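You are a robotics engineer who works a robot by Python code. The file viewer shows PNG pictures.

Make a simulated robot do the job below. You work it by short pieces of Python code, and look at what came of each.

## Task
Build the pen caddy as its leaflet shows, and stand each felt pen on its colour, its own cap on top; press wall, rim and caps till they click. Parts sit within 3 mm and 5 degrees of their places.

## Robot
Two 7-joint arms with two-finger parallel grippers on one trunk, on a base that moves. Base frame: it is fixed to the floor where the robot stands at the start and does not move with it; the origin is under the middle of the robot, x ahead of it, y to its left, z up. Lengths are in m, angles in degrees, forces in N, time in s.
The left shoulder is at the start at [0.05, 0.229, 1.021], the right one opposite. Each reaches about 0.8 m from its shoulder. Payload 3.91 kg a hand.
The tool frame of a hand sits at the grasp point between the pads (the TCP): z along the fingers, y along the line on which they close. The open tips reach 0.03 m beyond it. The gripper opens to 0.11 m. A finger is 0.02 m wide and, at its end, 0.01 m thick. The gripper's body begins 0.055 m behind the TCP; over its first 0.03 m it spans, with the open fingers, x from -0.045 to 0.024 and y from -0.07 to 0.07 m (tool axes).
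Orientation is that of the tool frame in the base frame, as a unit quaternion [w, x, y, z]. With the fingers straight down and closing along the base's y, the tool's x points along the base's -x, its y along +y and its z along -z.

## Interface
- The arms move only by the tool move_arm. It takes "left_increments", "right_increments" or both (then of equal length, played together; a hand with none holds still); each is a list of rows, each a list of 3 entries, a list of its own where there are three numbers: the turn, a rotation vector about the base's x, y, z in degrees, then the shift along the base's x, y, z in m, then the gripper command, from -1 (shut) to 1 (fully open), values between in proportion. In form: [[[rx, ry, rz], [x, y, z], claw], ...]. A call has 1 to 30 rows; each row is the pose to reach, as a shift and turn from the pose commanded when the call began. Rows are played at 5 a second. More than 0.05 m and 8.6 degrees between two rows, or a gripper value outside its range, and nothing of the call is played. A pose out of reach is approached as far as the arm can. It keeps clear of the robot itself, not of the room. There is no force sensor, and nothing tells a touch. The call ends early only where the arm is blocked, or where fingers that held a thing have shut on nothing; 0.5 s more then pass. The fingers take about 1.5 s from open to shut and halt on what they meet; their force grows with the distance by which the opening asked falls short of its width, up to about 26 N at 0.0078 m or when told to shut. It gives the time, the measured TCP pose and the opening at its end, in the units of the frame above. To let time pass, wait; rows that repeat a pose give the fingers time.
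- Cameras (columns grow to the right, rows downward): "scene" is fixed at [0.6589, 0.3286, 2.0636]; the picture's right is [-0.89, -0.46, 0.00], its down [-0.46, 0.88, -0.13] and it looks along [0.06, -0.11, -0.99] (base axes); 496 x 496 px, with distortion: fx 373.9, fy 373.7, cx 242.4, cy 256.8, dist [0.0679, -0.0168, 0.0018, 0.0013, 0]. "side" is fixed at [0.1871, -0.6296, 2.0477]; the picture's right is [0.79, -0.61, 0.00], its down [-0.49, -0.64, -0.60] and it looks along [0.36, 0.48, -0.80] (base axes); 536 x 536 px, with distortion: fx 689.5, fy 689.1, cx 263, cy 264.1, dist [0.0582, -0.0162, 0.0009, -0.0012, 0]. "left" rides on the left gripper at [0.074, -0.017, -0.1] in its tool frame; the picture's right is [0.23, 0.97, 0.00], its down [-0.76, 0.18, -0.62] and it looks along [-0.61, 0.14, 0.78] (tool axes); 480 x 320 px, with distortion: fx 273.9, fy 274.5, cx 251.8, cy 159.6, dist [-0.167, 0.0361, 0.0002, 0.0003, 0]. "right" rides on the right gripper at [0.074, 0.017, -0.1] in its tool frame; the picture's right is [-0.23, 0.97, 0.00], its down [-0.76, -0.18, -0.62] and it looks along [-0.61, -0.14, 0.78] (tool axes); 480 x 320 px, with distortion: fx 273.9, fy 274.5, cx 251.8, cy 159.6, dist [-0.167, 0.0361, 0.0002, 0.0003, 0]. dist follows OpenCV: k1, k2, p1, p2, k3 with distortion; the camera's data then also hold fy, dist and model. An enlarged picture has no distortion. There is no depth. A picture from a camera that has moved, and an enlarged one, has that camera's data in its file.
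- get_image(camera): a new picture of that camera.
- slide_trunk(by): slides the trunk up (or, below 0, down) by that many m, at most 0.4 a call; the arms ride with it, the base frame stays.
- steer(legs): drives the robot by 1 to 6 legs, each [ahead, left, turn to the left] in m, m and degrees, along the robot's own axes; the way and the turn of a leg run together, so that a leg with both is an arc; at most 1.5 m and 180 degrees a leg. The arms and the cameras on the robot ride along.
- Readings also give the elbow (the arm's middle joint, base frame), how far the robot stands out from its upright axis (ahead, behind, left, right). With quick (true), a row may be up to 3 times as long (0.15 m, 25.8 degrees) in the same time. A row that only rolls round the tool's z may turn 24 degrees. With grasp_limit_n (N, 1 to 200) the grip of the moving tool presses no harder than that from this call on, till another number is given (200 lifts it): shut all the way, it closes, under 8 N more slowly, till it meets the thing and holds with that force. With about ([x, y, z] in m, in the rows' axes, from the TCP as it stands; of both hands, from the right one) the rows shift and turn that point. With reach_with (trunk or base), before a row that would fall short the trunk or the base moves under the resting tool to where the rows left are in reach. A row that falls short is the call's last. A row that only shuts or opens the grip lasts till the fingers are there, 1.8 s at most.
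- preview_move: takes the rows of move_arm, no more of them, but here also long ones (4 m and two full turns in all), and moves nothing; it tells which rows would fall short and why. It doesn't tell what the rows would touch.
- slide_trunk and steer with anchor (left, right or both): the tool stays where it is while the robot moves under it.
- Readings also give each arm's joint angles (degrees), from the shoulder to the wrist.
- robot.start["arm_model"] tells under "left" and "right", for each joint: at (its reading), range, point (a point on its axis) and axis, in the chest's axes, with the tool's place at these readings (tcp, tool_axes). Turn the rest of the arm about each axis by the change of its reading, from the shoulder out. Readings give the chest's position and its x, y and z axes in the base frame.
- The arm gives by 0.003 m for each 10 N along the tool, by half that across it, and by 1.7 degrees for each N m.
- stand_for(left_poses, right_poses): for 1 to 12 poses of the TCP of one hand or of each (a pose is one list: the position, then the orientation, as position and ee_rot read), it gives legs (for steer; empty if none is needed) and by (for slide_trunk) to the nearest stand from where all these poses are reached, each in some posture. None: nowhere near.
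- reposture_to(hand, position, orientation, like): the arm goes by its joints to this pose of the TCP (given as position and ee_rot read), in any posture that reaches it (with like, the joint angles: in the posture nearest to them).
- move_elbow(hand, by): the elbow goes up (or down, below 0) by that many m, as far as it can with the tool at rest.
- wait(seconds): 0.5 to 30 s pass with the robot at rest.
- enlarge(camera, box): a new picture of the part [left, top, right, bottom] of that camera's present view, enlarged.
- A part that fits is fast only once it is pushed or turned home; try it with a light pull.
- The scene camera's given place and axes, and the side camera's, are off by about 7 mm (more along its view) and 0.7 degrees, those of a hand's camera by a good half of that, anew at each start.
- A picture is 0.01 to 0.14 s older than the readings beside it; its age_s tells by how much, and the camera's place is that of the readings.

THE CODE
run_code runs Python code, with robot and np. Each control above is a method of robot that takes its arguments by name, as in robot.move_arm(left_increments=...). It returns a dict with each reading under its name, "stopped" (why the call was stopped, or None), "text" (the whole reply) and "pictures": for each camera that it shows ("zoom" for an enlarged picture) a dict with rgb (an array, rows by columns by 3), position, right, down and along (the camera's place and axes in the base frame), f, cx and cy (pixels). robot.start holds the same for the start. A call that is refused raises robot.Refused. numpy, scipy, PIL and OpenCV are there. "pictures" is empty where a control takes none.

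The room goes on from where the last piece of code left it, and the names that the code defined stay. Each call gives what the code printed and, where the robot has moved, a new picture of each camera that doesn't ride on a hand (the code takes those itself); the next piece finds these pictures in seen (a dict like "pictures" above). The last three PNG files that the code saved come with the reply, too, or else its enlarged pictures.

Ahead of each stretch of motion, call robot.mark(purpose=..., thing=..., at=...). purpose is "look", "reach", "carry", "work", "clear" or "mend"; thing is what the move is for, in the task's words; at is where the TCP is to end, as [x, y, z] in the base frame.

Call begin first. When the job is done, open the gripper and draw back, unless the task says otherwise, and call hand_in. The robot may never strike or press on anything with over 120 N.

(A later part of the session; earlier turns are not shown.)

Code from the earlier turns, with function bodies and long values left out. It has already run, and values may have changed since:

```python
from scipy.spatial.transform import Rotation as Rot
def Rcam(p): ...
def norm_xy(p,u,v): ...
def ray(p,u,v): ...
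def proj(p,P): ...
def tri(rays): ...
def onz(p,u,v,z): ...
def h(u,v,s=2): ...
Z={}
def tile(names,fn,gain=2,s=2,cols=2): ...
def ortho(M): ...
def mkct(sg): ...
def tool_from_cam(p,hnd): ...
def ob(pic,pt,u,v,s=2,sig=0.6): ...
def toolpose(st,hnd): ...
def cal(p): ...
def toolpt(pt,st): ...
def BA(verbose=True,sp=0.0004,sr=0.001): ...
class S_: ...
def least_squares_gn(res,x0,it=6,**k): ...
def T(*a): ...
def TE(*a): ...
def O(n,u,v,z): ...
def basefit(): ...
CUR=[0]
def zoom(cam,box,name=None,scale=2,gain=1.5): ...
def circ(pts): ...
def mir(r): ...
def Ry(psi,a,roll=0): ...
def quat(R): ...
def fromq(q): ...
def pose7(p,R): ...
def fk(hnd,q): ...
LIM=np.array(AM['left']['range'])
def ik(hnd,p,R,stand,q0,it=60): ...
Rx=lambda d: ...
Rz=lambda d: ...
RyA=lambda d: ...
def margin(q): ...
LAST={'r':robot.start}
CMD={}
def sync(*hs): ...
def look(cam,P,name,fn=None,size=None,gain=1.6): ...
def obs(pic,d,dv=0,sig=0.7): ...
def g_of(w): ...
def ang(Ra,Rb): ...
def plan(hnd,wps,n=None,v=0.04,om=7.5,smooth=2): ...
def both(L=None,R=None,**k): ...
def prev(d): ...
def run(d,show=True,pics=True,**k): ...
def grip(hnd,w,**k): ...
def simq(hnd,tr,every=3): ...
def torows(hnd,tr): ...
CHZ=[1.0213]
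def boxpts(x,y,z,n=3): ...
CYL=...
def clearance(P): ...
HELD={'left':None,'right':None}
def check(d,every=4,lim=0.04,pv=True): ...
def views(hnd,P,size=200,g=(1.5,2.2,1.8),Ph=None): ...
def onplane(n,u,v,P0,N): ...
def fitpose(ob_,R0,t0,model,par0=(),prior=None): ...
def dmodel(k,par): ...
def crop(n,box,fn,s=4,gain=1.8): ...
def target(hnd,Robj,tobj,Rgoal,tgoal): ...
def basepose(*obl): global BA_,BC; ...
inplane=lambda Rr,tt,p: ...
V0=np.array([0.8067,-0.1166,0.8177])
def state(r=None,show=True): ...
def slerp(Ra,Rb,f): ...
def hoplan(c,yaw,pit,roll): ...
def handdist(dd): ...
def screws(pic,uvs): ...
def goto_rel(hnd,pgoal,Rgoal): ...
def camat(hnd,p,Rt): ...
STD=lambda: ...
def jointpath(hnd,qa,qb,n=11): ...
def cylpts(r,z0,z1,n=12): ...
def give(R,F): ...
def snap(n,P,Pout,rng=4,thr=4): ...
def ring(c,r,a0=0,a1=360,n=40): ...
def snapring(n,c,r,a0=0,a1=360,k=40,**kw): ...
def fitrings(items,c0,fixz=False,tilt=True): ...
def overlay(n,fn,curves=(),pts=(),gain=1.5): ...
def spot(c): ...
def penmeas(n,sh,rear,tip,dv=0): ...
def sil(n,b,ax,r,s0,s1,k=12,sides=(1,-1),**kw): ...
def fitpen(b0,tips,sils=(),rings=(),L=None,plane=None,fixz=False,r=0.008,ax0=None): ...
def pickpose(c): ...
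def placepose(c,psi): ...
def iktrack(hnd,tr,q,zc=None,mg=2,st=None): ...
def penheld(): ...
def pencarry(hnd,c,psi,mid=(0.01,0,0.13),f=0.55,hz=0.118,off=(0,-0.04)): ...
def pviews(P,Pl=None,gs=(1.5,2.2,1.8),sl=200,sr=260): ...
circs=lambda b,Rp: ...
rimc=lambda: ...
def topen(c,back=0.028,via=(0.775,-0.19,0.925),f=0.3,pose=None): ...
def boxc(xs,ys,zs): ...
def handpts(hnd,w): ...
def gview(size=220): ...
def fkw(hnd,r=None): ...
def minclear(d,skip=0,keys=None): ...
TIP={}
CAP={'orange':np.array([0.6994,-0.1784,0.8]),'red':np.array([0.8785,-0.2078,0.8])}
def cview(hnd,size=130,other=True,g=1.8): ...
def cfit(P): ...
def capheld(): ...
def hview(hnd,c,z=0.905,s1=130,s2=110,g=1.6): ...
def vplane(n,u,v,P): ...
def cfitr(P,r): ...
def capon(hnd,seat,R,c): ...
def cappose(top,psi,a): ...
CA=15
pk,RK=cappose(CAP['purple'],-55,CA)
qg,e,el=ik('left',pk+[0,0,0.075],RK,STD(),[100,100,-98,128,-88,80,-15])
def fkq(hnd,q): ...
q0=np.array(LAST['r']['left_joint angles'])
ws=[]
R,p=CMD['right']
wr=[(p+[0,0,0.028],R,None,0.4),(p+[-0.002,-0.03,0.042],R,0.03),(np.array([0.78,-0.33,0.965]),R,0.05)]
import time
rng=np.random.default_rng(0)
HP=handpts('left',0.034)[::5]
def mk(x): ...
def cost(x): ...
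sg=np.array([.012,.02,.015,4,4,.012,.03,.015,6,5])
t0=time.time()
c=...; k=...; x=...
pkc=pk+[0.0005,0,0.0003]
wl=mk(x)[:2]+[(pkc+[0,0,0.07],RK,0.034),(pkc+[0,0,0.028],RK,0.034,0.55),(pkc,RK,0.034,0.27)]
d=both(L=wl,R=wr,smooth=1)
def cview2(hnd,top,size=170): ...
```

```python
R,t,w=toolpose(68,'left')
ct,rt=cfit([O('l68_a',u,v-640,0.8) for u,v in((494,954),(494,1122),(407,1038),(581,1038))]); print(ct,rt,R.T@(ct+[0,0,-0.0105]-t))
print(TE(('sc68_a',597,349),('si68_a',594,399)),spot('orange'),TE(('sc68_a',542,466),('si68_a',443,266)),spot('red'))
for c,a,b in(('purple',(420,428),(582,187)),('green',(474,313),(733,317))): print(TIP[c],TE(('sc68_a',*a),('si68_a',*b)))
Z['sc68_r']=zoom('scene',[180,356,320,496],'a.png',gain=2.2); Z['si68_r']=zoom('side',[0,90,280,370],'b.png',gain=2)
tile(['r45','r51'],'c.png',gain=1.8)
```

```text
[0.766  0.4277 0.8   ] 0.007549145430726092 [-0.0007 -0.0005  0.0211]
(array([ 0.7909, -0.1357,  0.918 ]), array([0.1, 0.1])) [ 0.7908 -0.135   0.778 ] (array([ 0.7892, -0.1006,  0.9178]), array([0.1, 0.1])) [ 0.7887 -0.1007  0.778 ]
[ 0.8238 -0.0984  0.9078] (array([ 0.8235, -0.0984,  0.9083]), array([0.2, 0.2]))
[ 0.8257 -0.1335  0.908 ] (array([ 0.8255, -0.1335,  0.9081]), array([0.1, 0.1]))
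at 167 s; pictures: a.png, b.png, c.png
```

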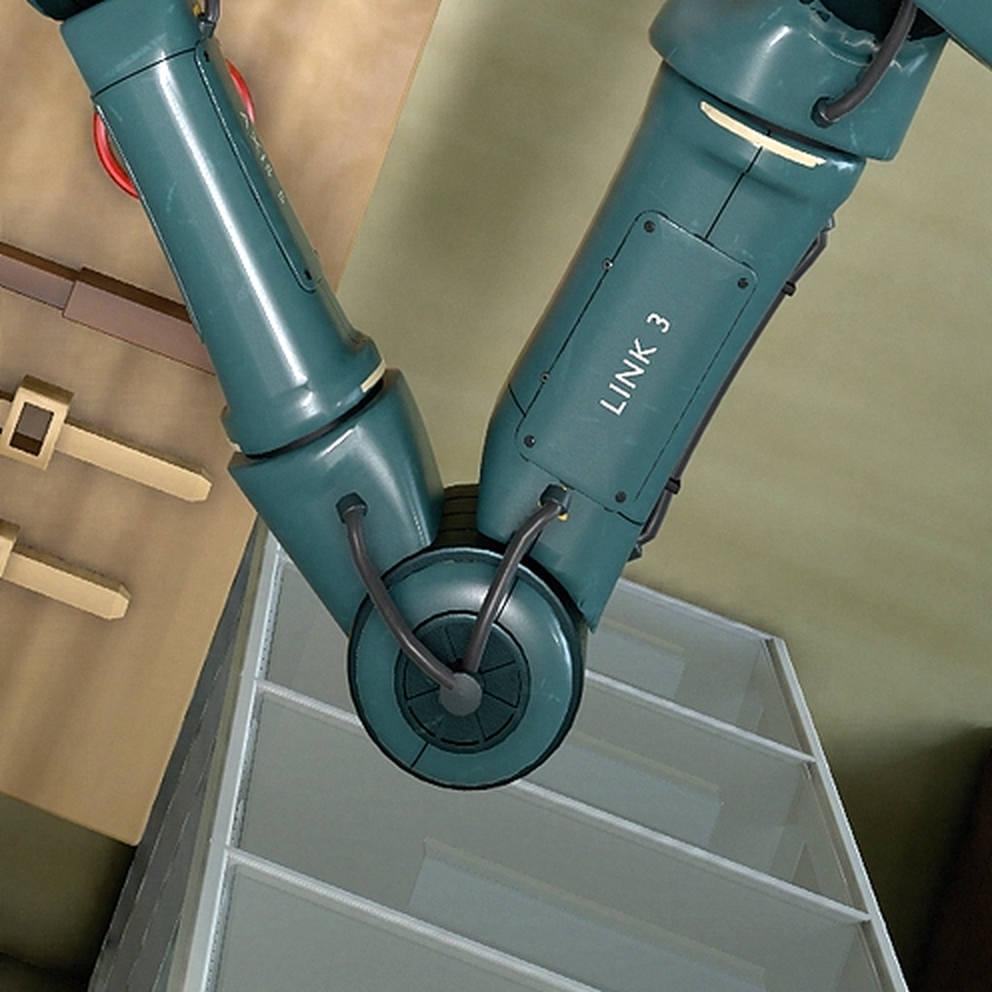

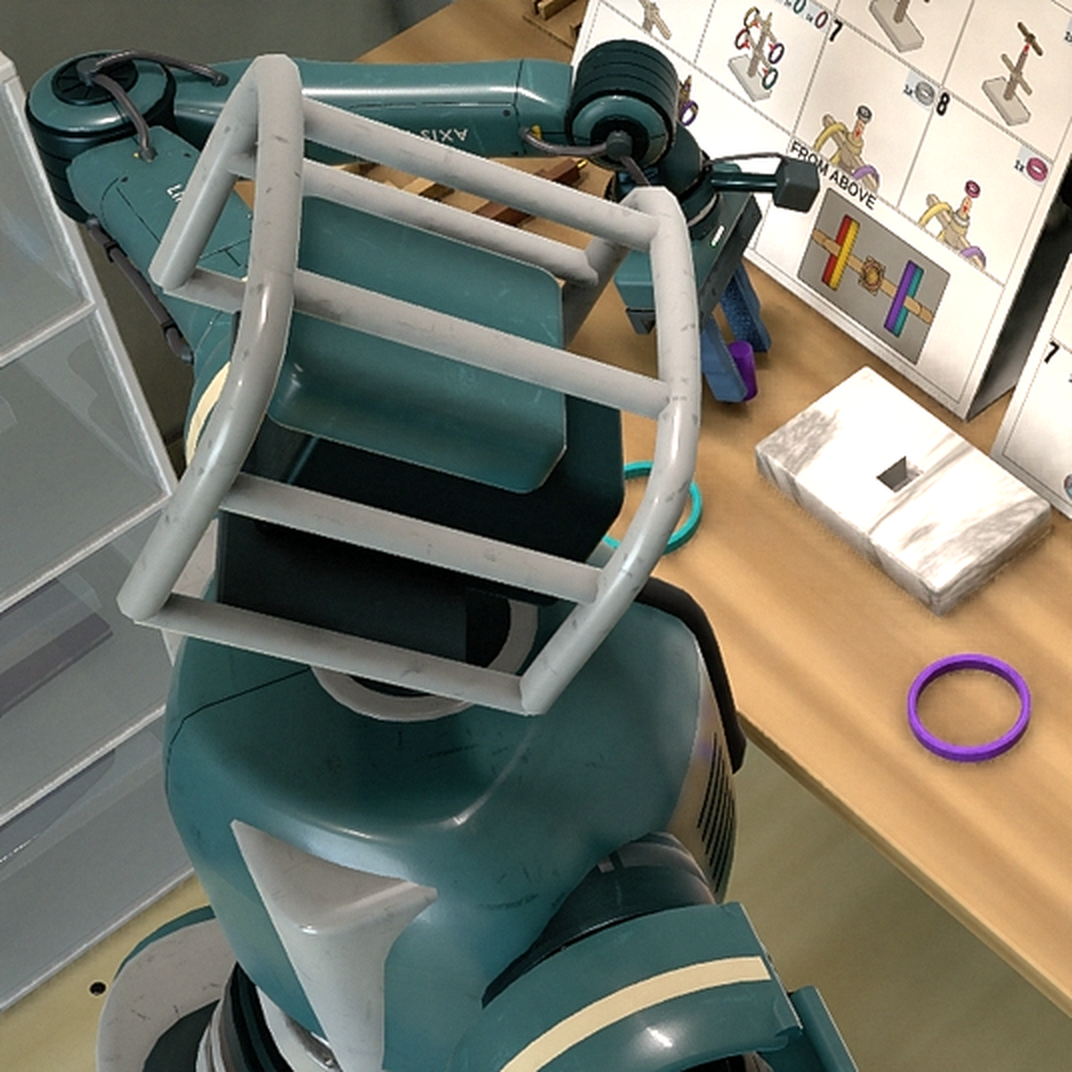

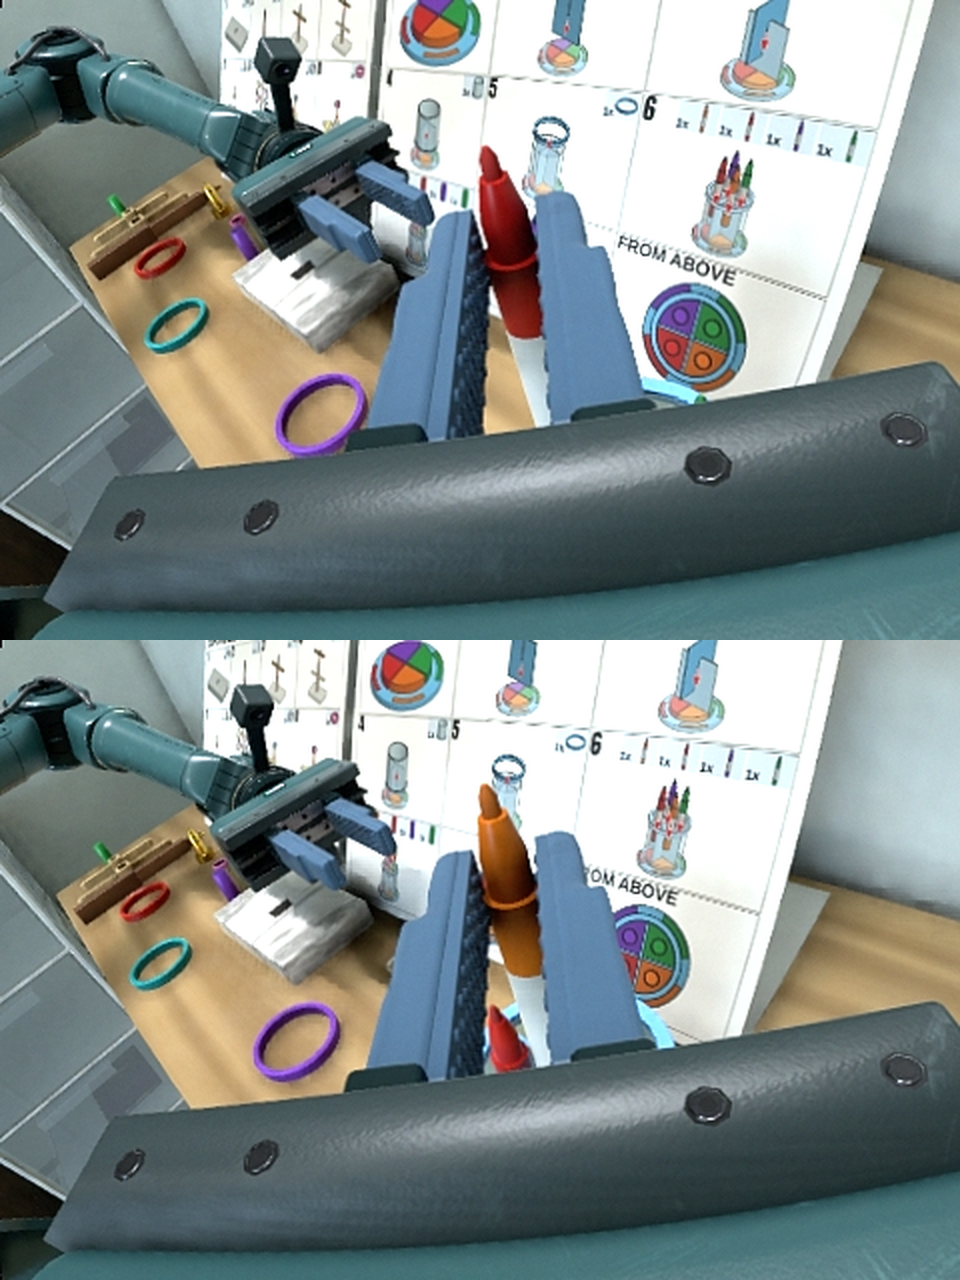

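```python
print(O('sc68_r',778,638,0),O('si68_r',100,942,0),TE(('sc68_r',226,850),('si68_r',168,497)),TE(('sc68_r',226,850),('si68_r',95,307)),TE(('si68_r',8,62),('r45',0,180)))
capL=R.T@(ct+[0,0,-0.04]-t); capL[1]=0; axL=R.T@np.array([0,0,1.]); axL[1]=0
r=grip('left',0.0,show='left'); assert 0.015<r['left_gripper_width']<0.018
HELD['left']=cylpts(0.009,0,0.04,10)@Ry(0,CA)+capL; CYL.pop('purcap')
R,p=CMD['left']; RP=Ry(-86.5,CA); ph=TIP['purple']*[1,1,0]+[0.001,0.0003,0.9118]-RP@capL
w=[(p+[0,0,0.04],R,None,0.7),(p+[0.008,-0.08,0.10],slerp(R,RP,0.2),None),(ph+[-0.004,0.06,0.024],RP,None),(ph+[0,0,0.02],RP,None,0.6),(ph,RP,None,0.25)]
d=both(L=w,smooth=1); check(d,every=3)
print([round(float(minclear({'left':[x]},0,['open','rpen','gpen','ppen','caddy'])),3) for x in d['left']])
n=CUR[0]; look('left',CAP['purple']+[0,0,-0.02],f'l{n}_a',size=170); tile([f'l{n}_a'],'a.png',gain=1.8)
```

```text
[0.1135 0.8308 0.    ] [0.2719 0.8518 0.    ] (array([0.4732, 0.9808, 0.3573]), array([30.6, 30.6])) (array([0.4844, 0.8804, 0.6535]), array([0.3, 0.3])) (array([0.5009, 0.8742, 0.8962]), array([14.2, 14.2]))
69 left [0.7629 0.4312 0.8101] w 0.0164 q [ 109.  106. -112.  130.  -92.   77.  -19.] el [0.4825, 0.6357, 0.9907]
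    vs cmd mm: fk [-1.4 -0.8  0.8] cam [-1.3  0.5 -0.1] read [-1.5 -0.6  0.2] deg [ 0.15 -0.08 -0.08]
stopped None chest [0.3817, 0.1127, 1.0209] [-0.241, 0.262]
left {('hand', 'table'): (0.0349, 0), ('hand', 'marble'): (0.0347, 0), ('held', 'table'): (0.0164, 0), ('held', 'marble'): (0.0351, 2), ('held', 'ppen'): (0.0028, 19), ('held', 'rpen'): (0.0189, 18), ('hand', 'rpen'): (0.0157, 19), ('held', 'gpen'): (0.0186, 19), ('hand', 'ppen'): (0.0214, 19), ('hand', 'open'): (0.0266, 19), ('held', 'open'): (0.0332, 19), ('hand', 'gpen'): (0.0308, 19)}
   0 [0.7643 0.4316 0.8265] [ 111.  106. -110.  129.  -89.   80.  -19.] 0.0 el [0.484 0.634 0.992]
   3 [0.7706 0.3689 0.8946] [ 116.   93. -103.  132.  -80.   86.   -9.] 0.0 el [0.546 0.628 1.018]
   6 [0.7837 0.2608 0.9276] [ 117.   70. -101.  129.  -74.   81.    3.] 0.0 el [0.647 0.58  1.075]
   9 [0.7978 0.148  0.9499] [116.  47. -98. 118. -71.  77.   7.] 0.0 el [0.724 0.489 1.118]
   12 [0.8119 0.0353 0.9723] [114.  25. -95.  99. -68.  77.   3.] 0.0 el [0.761 0.381 1.139]
   15 [ 0.8223 -0.0604  0.9841] [113.   7. -94.  78. -67.  79.  -4.] 0.0 el [0.763 0.283 1.14 ]
   18 [ 0.8245 -0.0933  0.9679] [111.   1. -95.  71. -68.  78.  -5.] 0.0 el [0.76  0.249 1.13 ]
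   19 [ 0.8245 -0.0933  0.9619] [110.   1. -95.  71. -68.  77.  -5.] 0.0 el [0.761 0.25  1.127]
20 rows; every row is in reach
[0.446, 0.442, 0.424, 0.4, 0.373, 0.342, 0.309, 0.276, 0.24, 0.206, 0.173, 0.139, 0.108, 0.078, 0.049, 0.03, 0.022, 0.016, 0.009, 0.003]
at 168 s; pictures: scene, side, a.png
```

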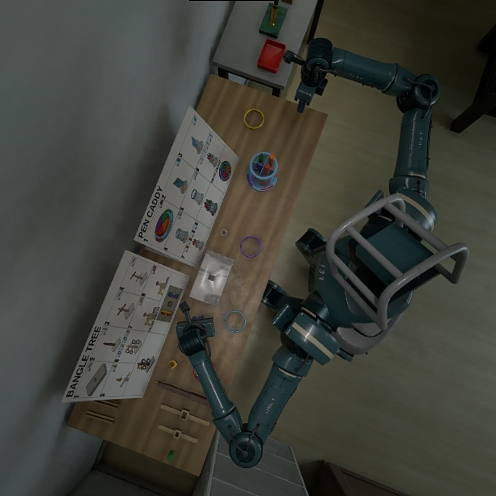

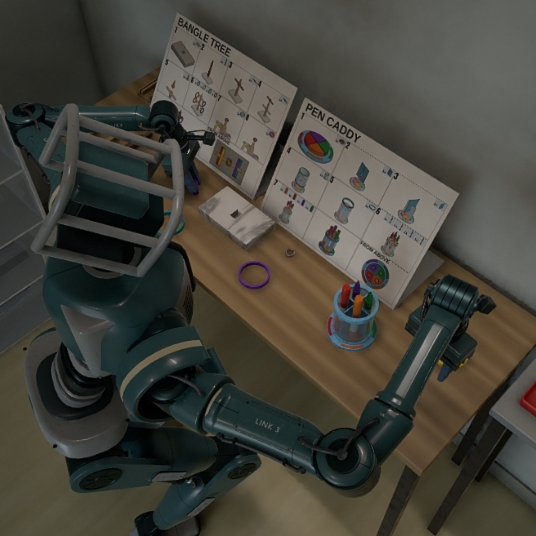

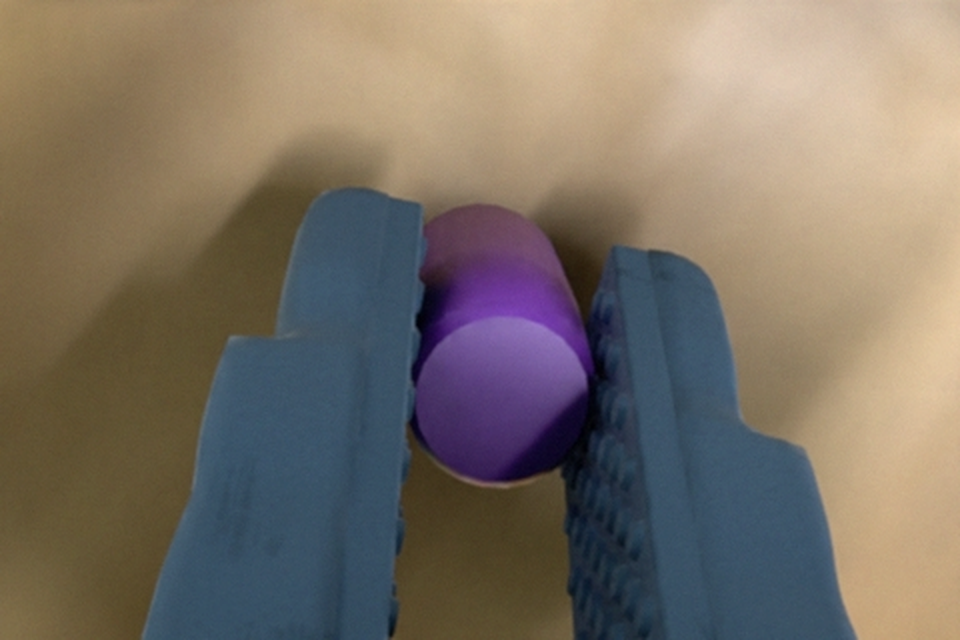

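```python
robot.mark(purpose='carry',thing='purple cap',at=[float(ph[0]),float(ph[1]),0.928])
r=run(d,show='left')
def lview(c,z=0.905,s1=150,g=1.6):
    n=CUR[0]; P=TIP[c]*[1,1,0]+[0,0,z]
    look('left',P,f'l{n}_a',size=s1); tile([f'l{n}_a'],'a.png',gain=g)
    look('scene',P,f'sc{n}_a','b.png',gain=2.2); look('side',TIP[c]*[1,1,0]+[0,0,0.885],f'si{n}_a','c.png',gain=1.9,size=56)
lview('purple')
```

```text
70 left [ 0.8243 -0.0933  0.9626] w 0.0164 q [111.   1. -96.  71. -67.  77.  -5.] el [0.7607, 0.2464, 1.1293]
    vs cmd mm: fk [-0.2 -0.1  0.9] cam [-0.5  0.4  0.2] read [0.  0.  0.6] deg [0.09 0.2  0.24]
stopped None chest [0.3829, 0.1117, 1.0207] [-0.241, 0.262]
at 172 s; pictures: scene, side, a.png, b.png, c.png
```

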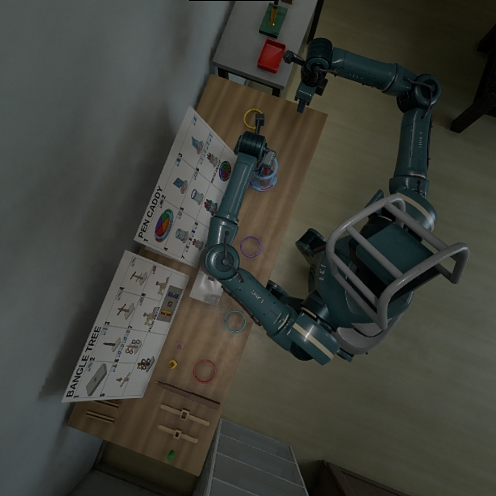

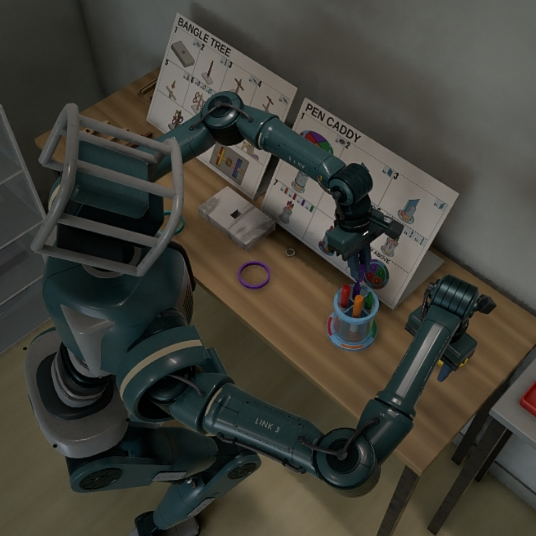

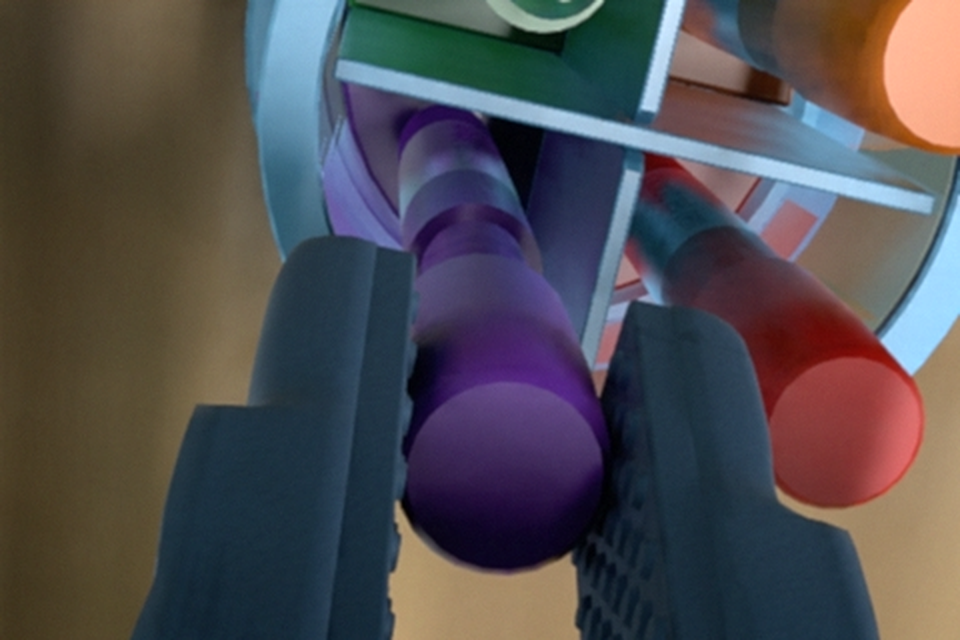

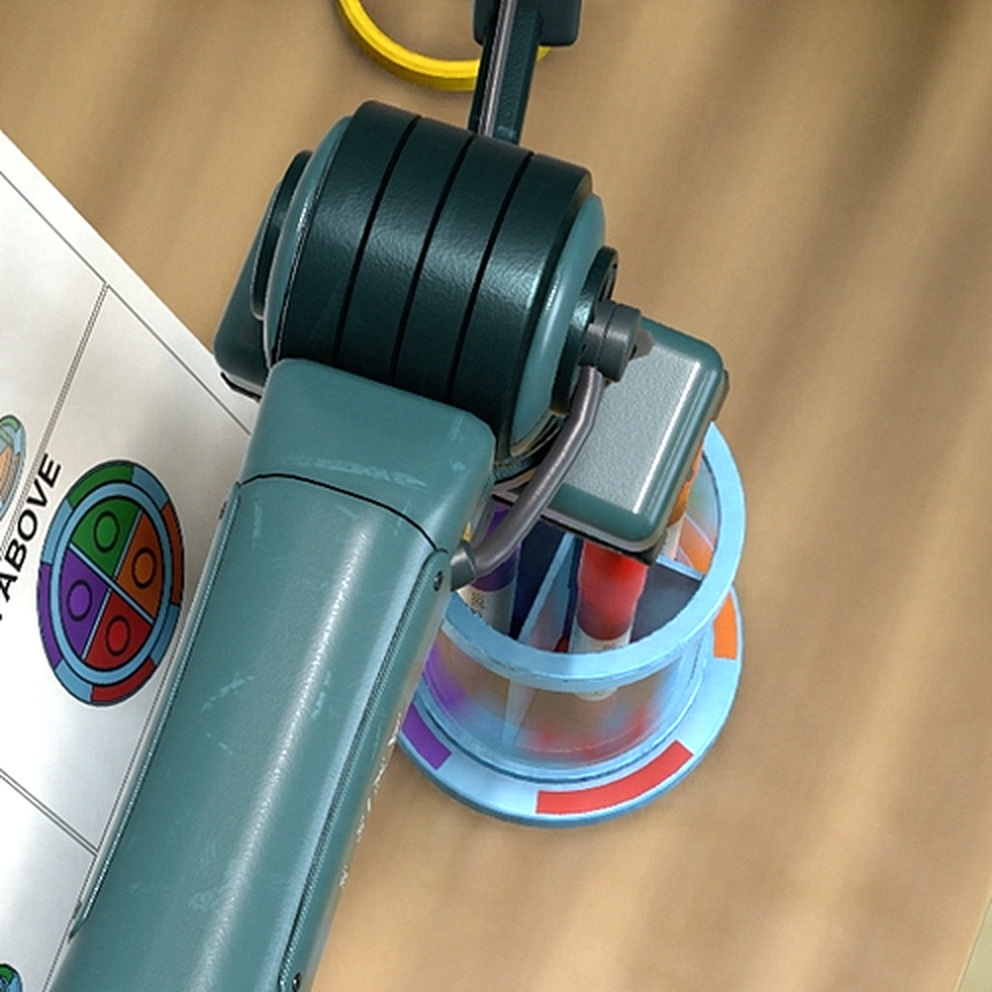

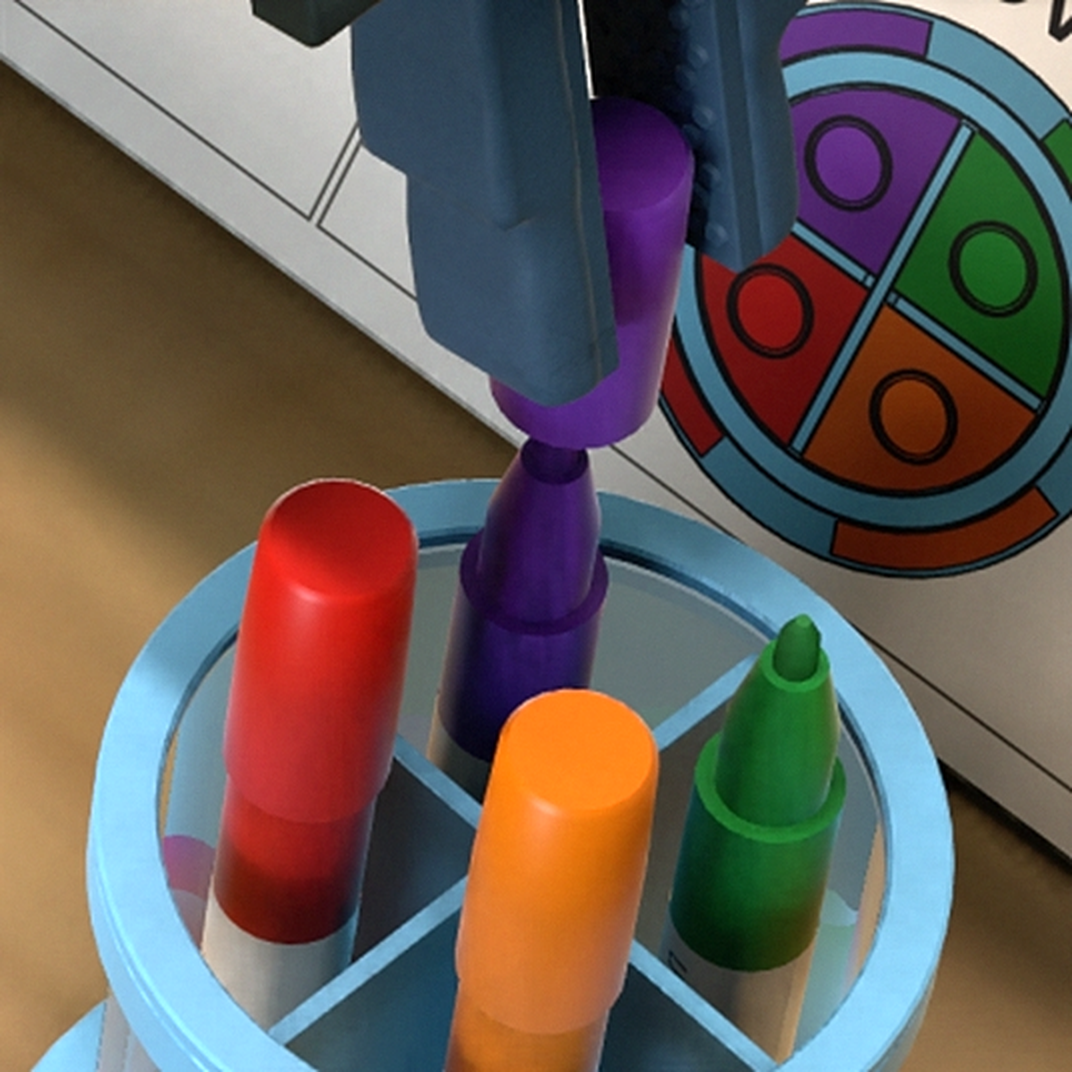

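```python
R,t,w=toolpose(70,'left'); cbm=t+R@capL; zb=cbm[2]; print('model',cbm,R@axL)
ps=cfitr([O('si70_a',u,v,0.878) for u,v in((460,572),(608,580),(533,635),(481,615),(585,620))],0.008)
cb=cfitr([O('si70_a',u,v,zb) for u,v in((491,380),(659,392),(575,447),(515,427),(632,432))],0.009); print('side',ps,cb,(cb-ps)*1000)
ps2=cfitr([O('l70_a',u,v,0.878) for u,v in((470,205),(412,243),(528,238),(540,268))],0.008)
cb2=cfitr([O('l70_a',u,v,zb) for u,v in((480,253),(550,290),(420,275))],0.009)
ct2,rt=cfit([O('l70_a',u,v,zb+0.04) for u,v in((507,381),(507,568),(408,474),(604,472))]); print('hand',ps2,cb2,ct2,rt,(cb2-ps2)*1000)
print(cfit([O('l70_a',u,v,0.918) for u,v in((845,357),(843,506),(770,433),(921,430))]))
def cc_(c,r): return np.array([[c[0]+r*np.cos(a),c[1]+r*np.sin(a),c[2]] for a in np.linspace(0,2*np.pi,50)])
T=np.array([0.8236,-0.0984,0]); cv=[cc_(T+[0,0,0.878],0.008),cc_(T+[0,0,zb],0.009),cc_(T+[0,0,zb+0.04],0.0075),cc_(T+[0,0,0.778],0.008)]
overlay('l70_a','a.png',cv,gain=1.8); overlay('si70_a','b.png',cv,gain=2)
```

```text
model [ 0.8244 -0.098   0.9125] [ 0.0035 -0.0001  1.    ]
side [ 0.8235 -0.0984  0.878 ] [ 0.8251 -0.098   0.9125] [ 1.5722  0.4272 34.5038]
hand [ 0.8234 -0.098   0.878 ] [ 0.8245 -0.098   0.9125] [ 0.8243 -0.0981  0.9525] 0.007448382194964658 [ 1.1216 -0.0084 34.5038]
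(array([ 0.7882, -0.1007,  0.918 ]), np.float64(0.007499493890739363))
at 172 s; pictures: a.png, b.png
```

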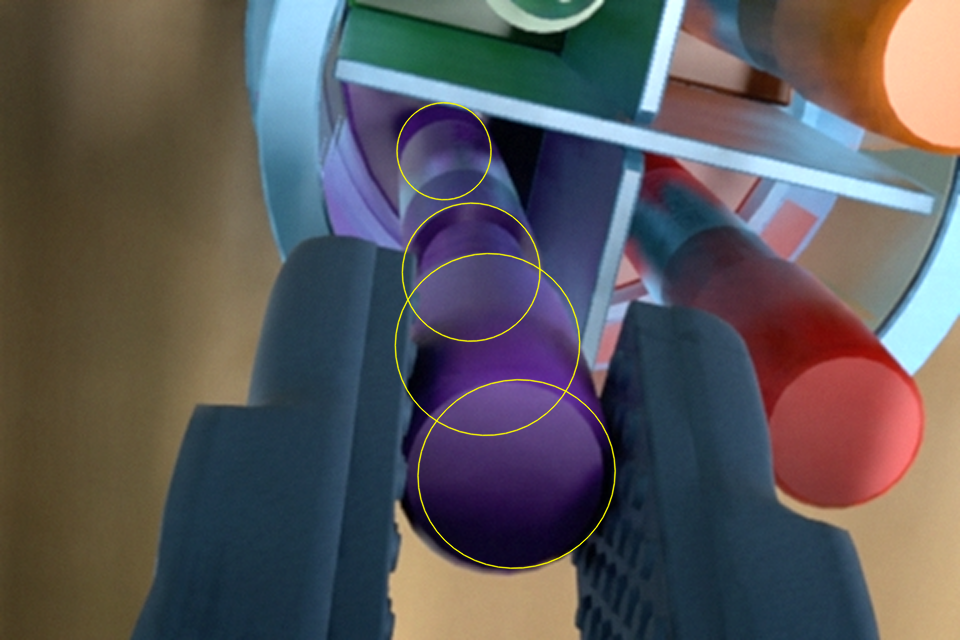

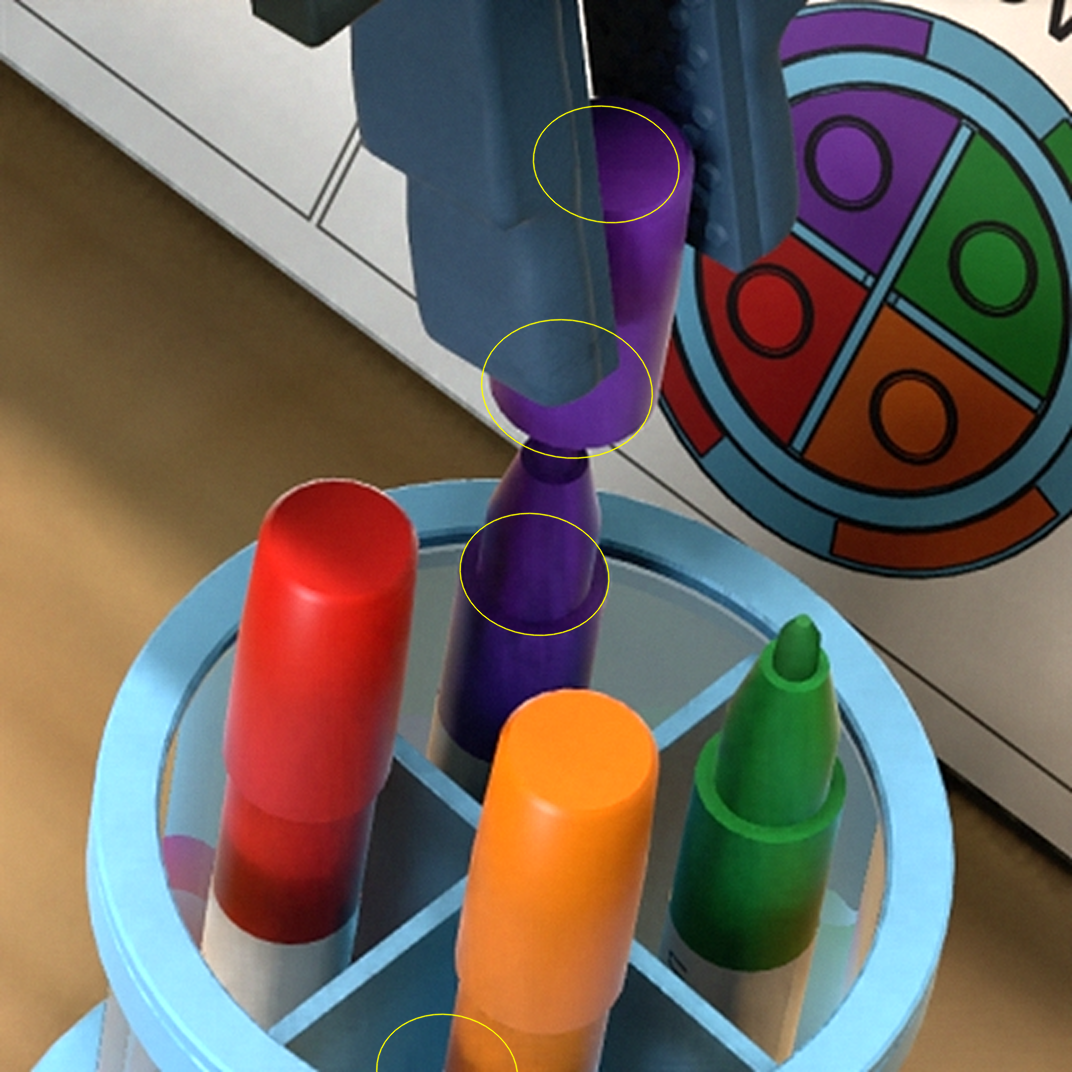

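```python
R,p=CMD['left']; seat=p-np.array([0.00125,0.00015,0.0347]); RS=Rot.from_rotvec([0,-0.002,0]).as_matrix()@R; seat=seat+R@capL-RS@capL
d=both(L=[(seat+[0,0,0.028],RS,None,0.15),(seat+[0,0,0.012],RS,None,0.17),(seat,RS,None,0.1)],smooth=1)
print(minclear(d,0,['rpen','open','gpen']))
r=run(d,show='left'); lview('purple',0.885)
```

```text
0.004681260300604205
71 left [ 0.8219 -0.0933  0.9277] w 0.0164 q [108.   1. -98.  74. -70.  73.  -3.] el [0.7659, 0.2506, 1.1143]
    vs cmd mm: fk [-0.9 -0.1  0.5] cam [-1.9  0.9 -0.7] read [-1.3  0.2  1.7] deg [0.12 0.22 0.24]
stopped None chest [0.3828, 0.1117, 1.0207] [-0.241, 0.262]
at 174 s; pictures: scene, side, a.png, b.png, c.png
```

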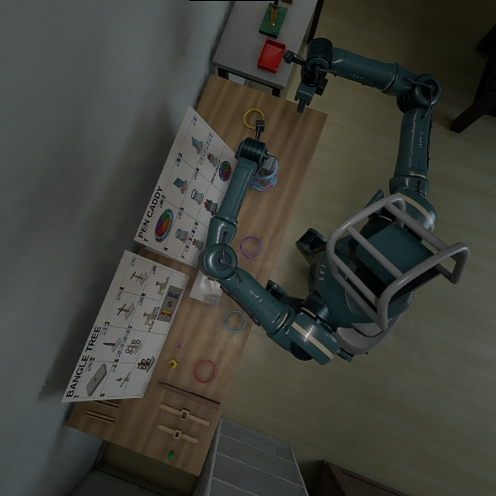

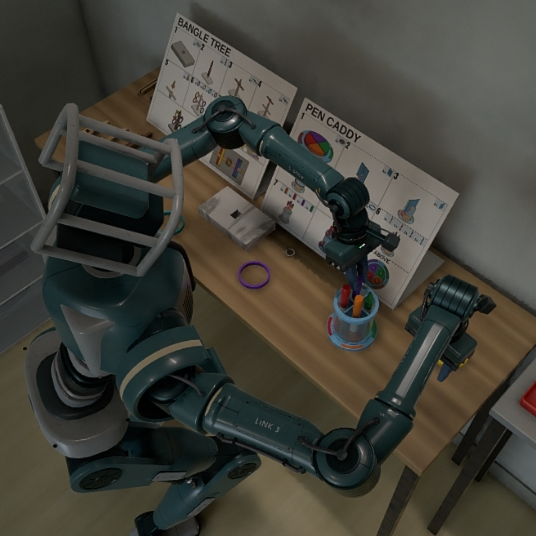

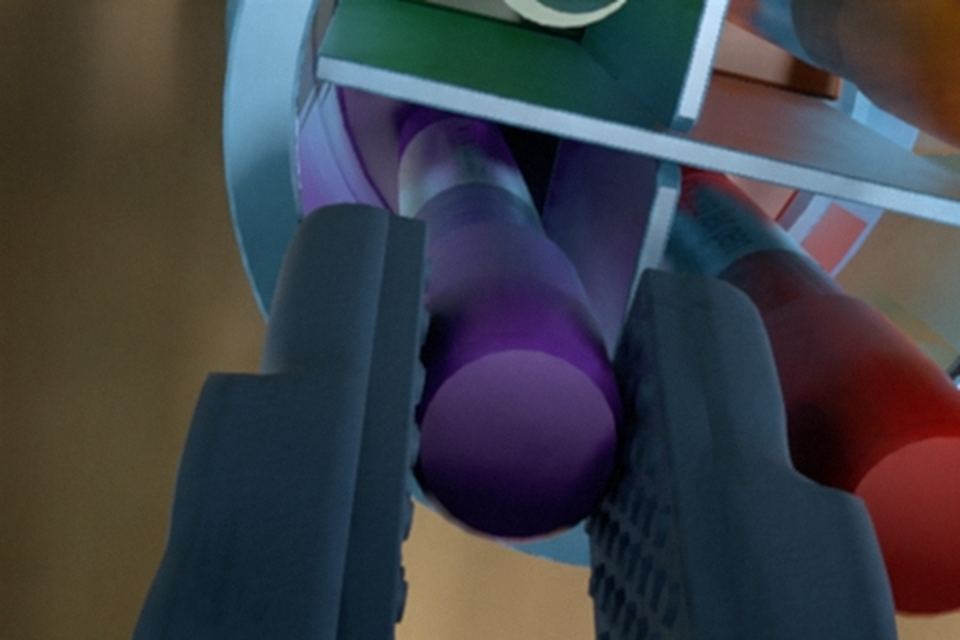

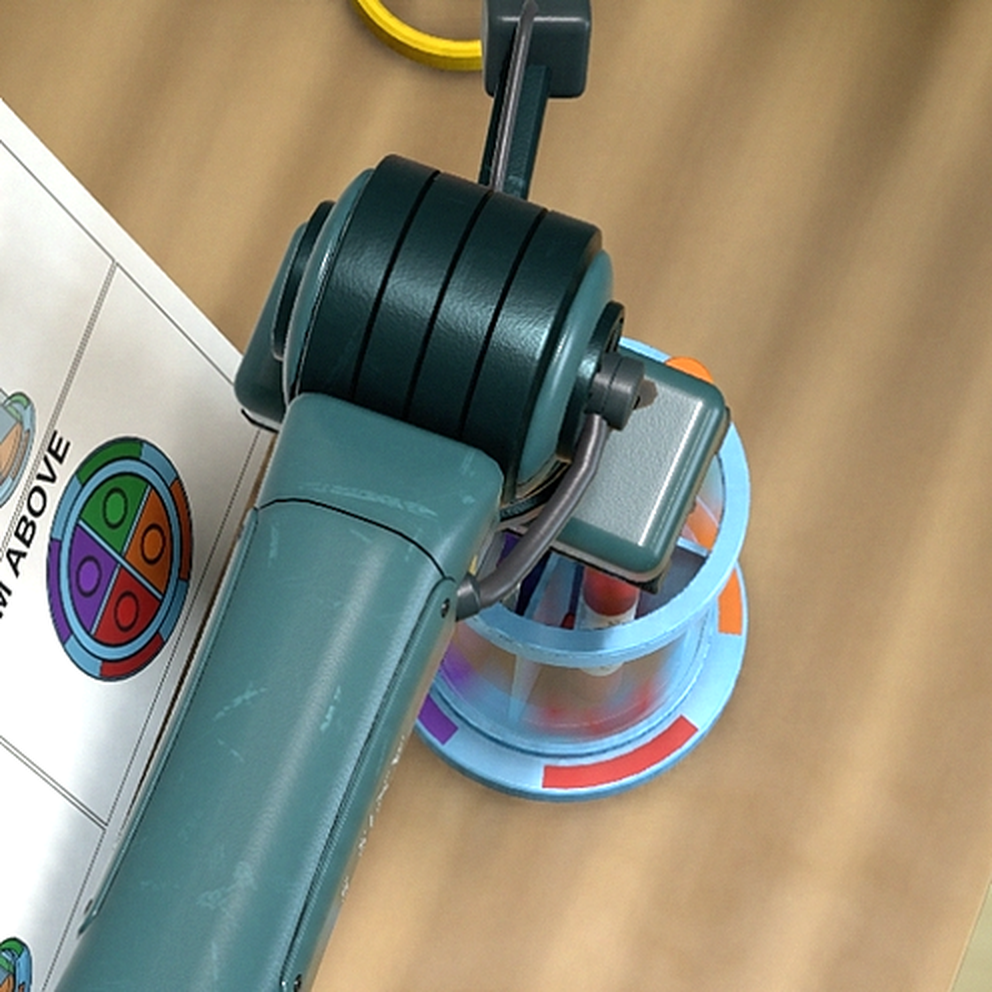

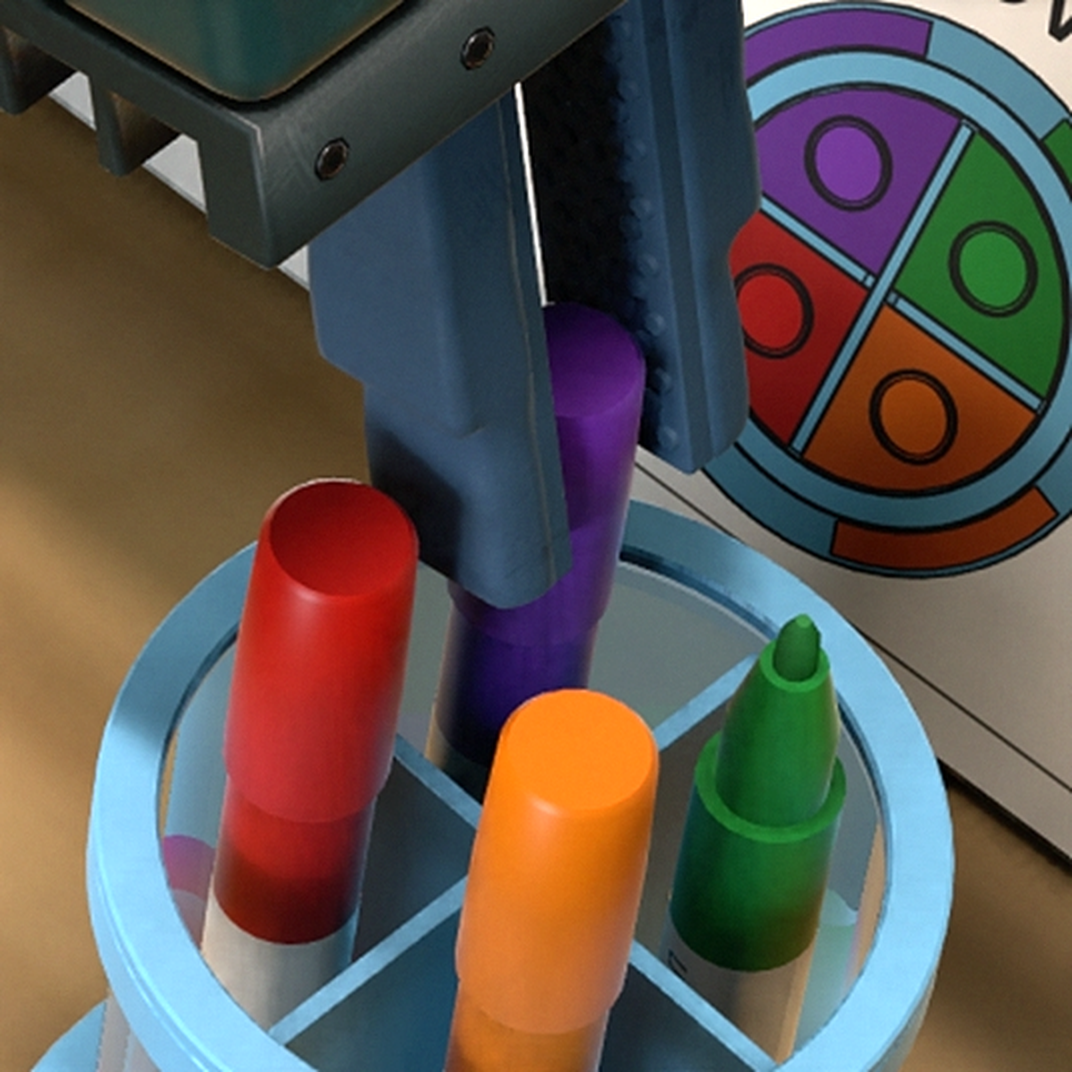

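```python
R,p=CMD['left']; seat=seat+[0.0004,0,0]
robot.mark(purpose='work',thing='purple cap (press till it clicks)',at=[float(a) for a in seat+[0,0,-0.001]])
r=run({'left':[(seat+k*(give(R,20.5)+[0,0,-0.0007]),R,-1.0) for k in(0.27,0.54,0.8,1,1)]},show='left'); lview('purple',0.885)
```

```text
72 left [ 0.8235 -0.0939  0.9262] w 0.0164 q [108.   1. -98.  74. -70.  73.  -3.] el [0.7659, 0.253, 1.1136]
    vs cmd mm: fk [-0.2 -0.1  5.7] cam [-0.2  0.5  5.2] read [0.5 1.2 6.4] deg [0.   0.1  0.34]
stopped None chest [0.3828, 0.1118, 1.0209] [-0.241, 0.262]
at 176 s; pictures: scene, side, a.png, b.png, c.png
```

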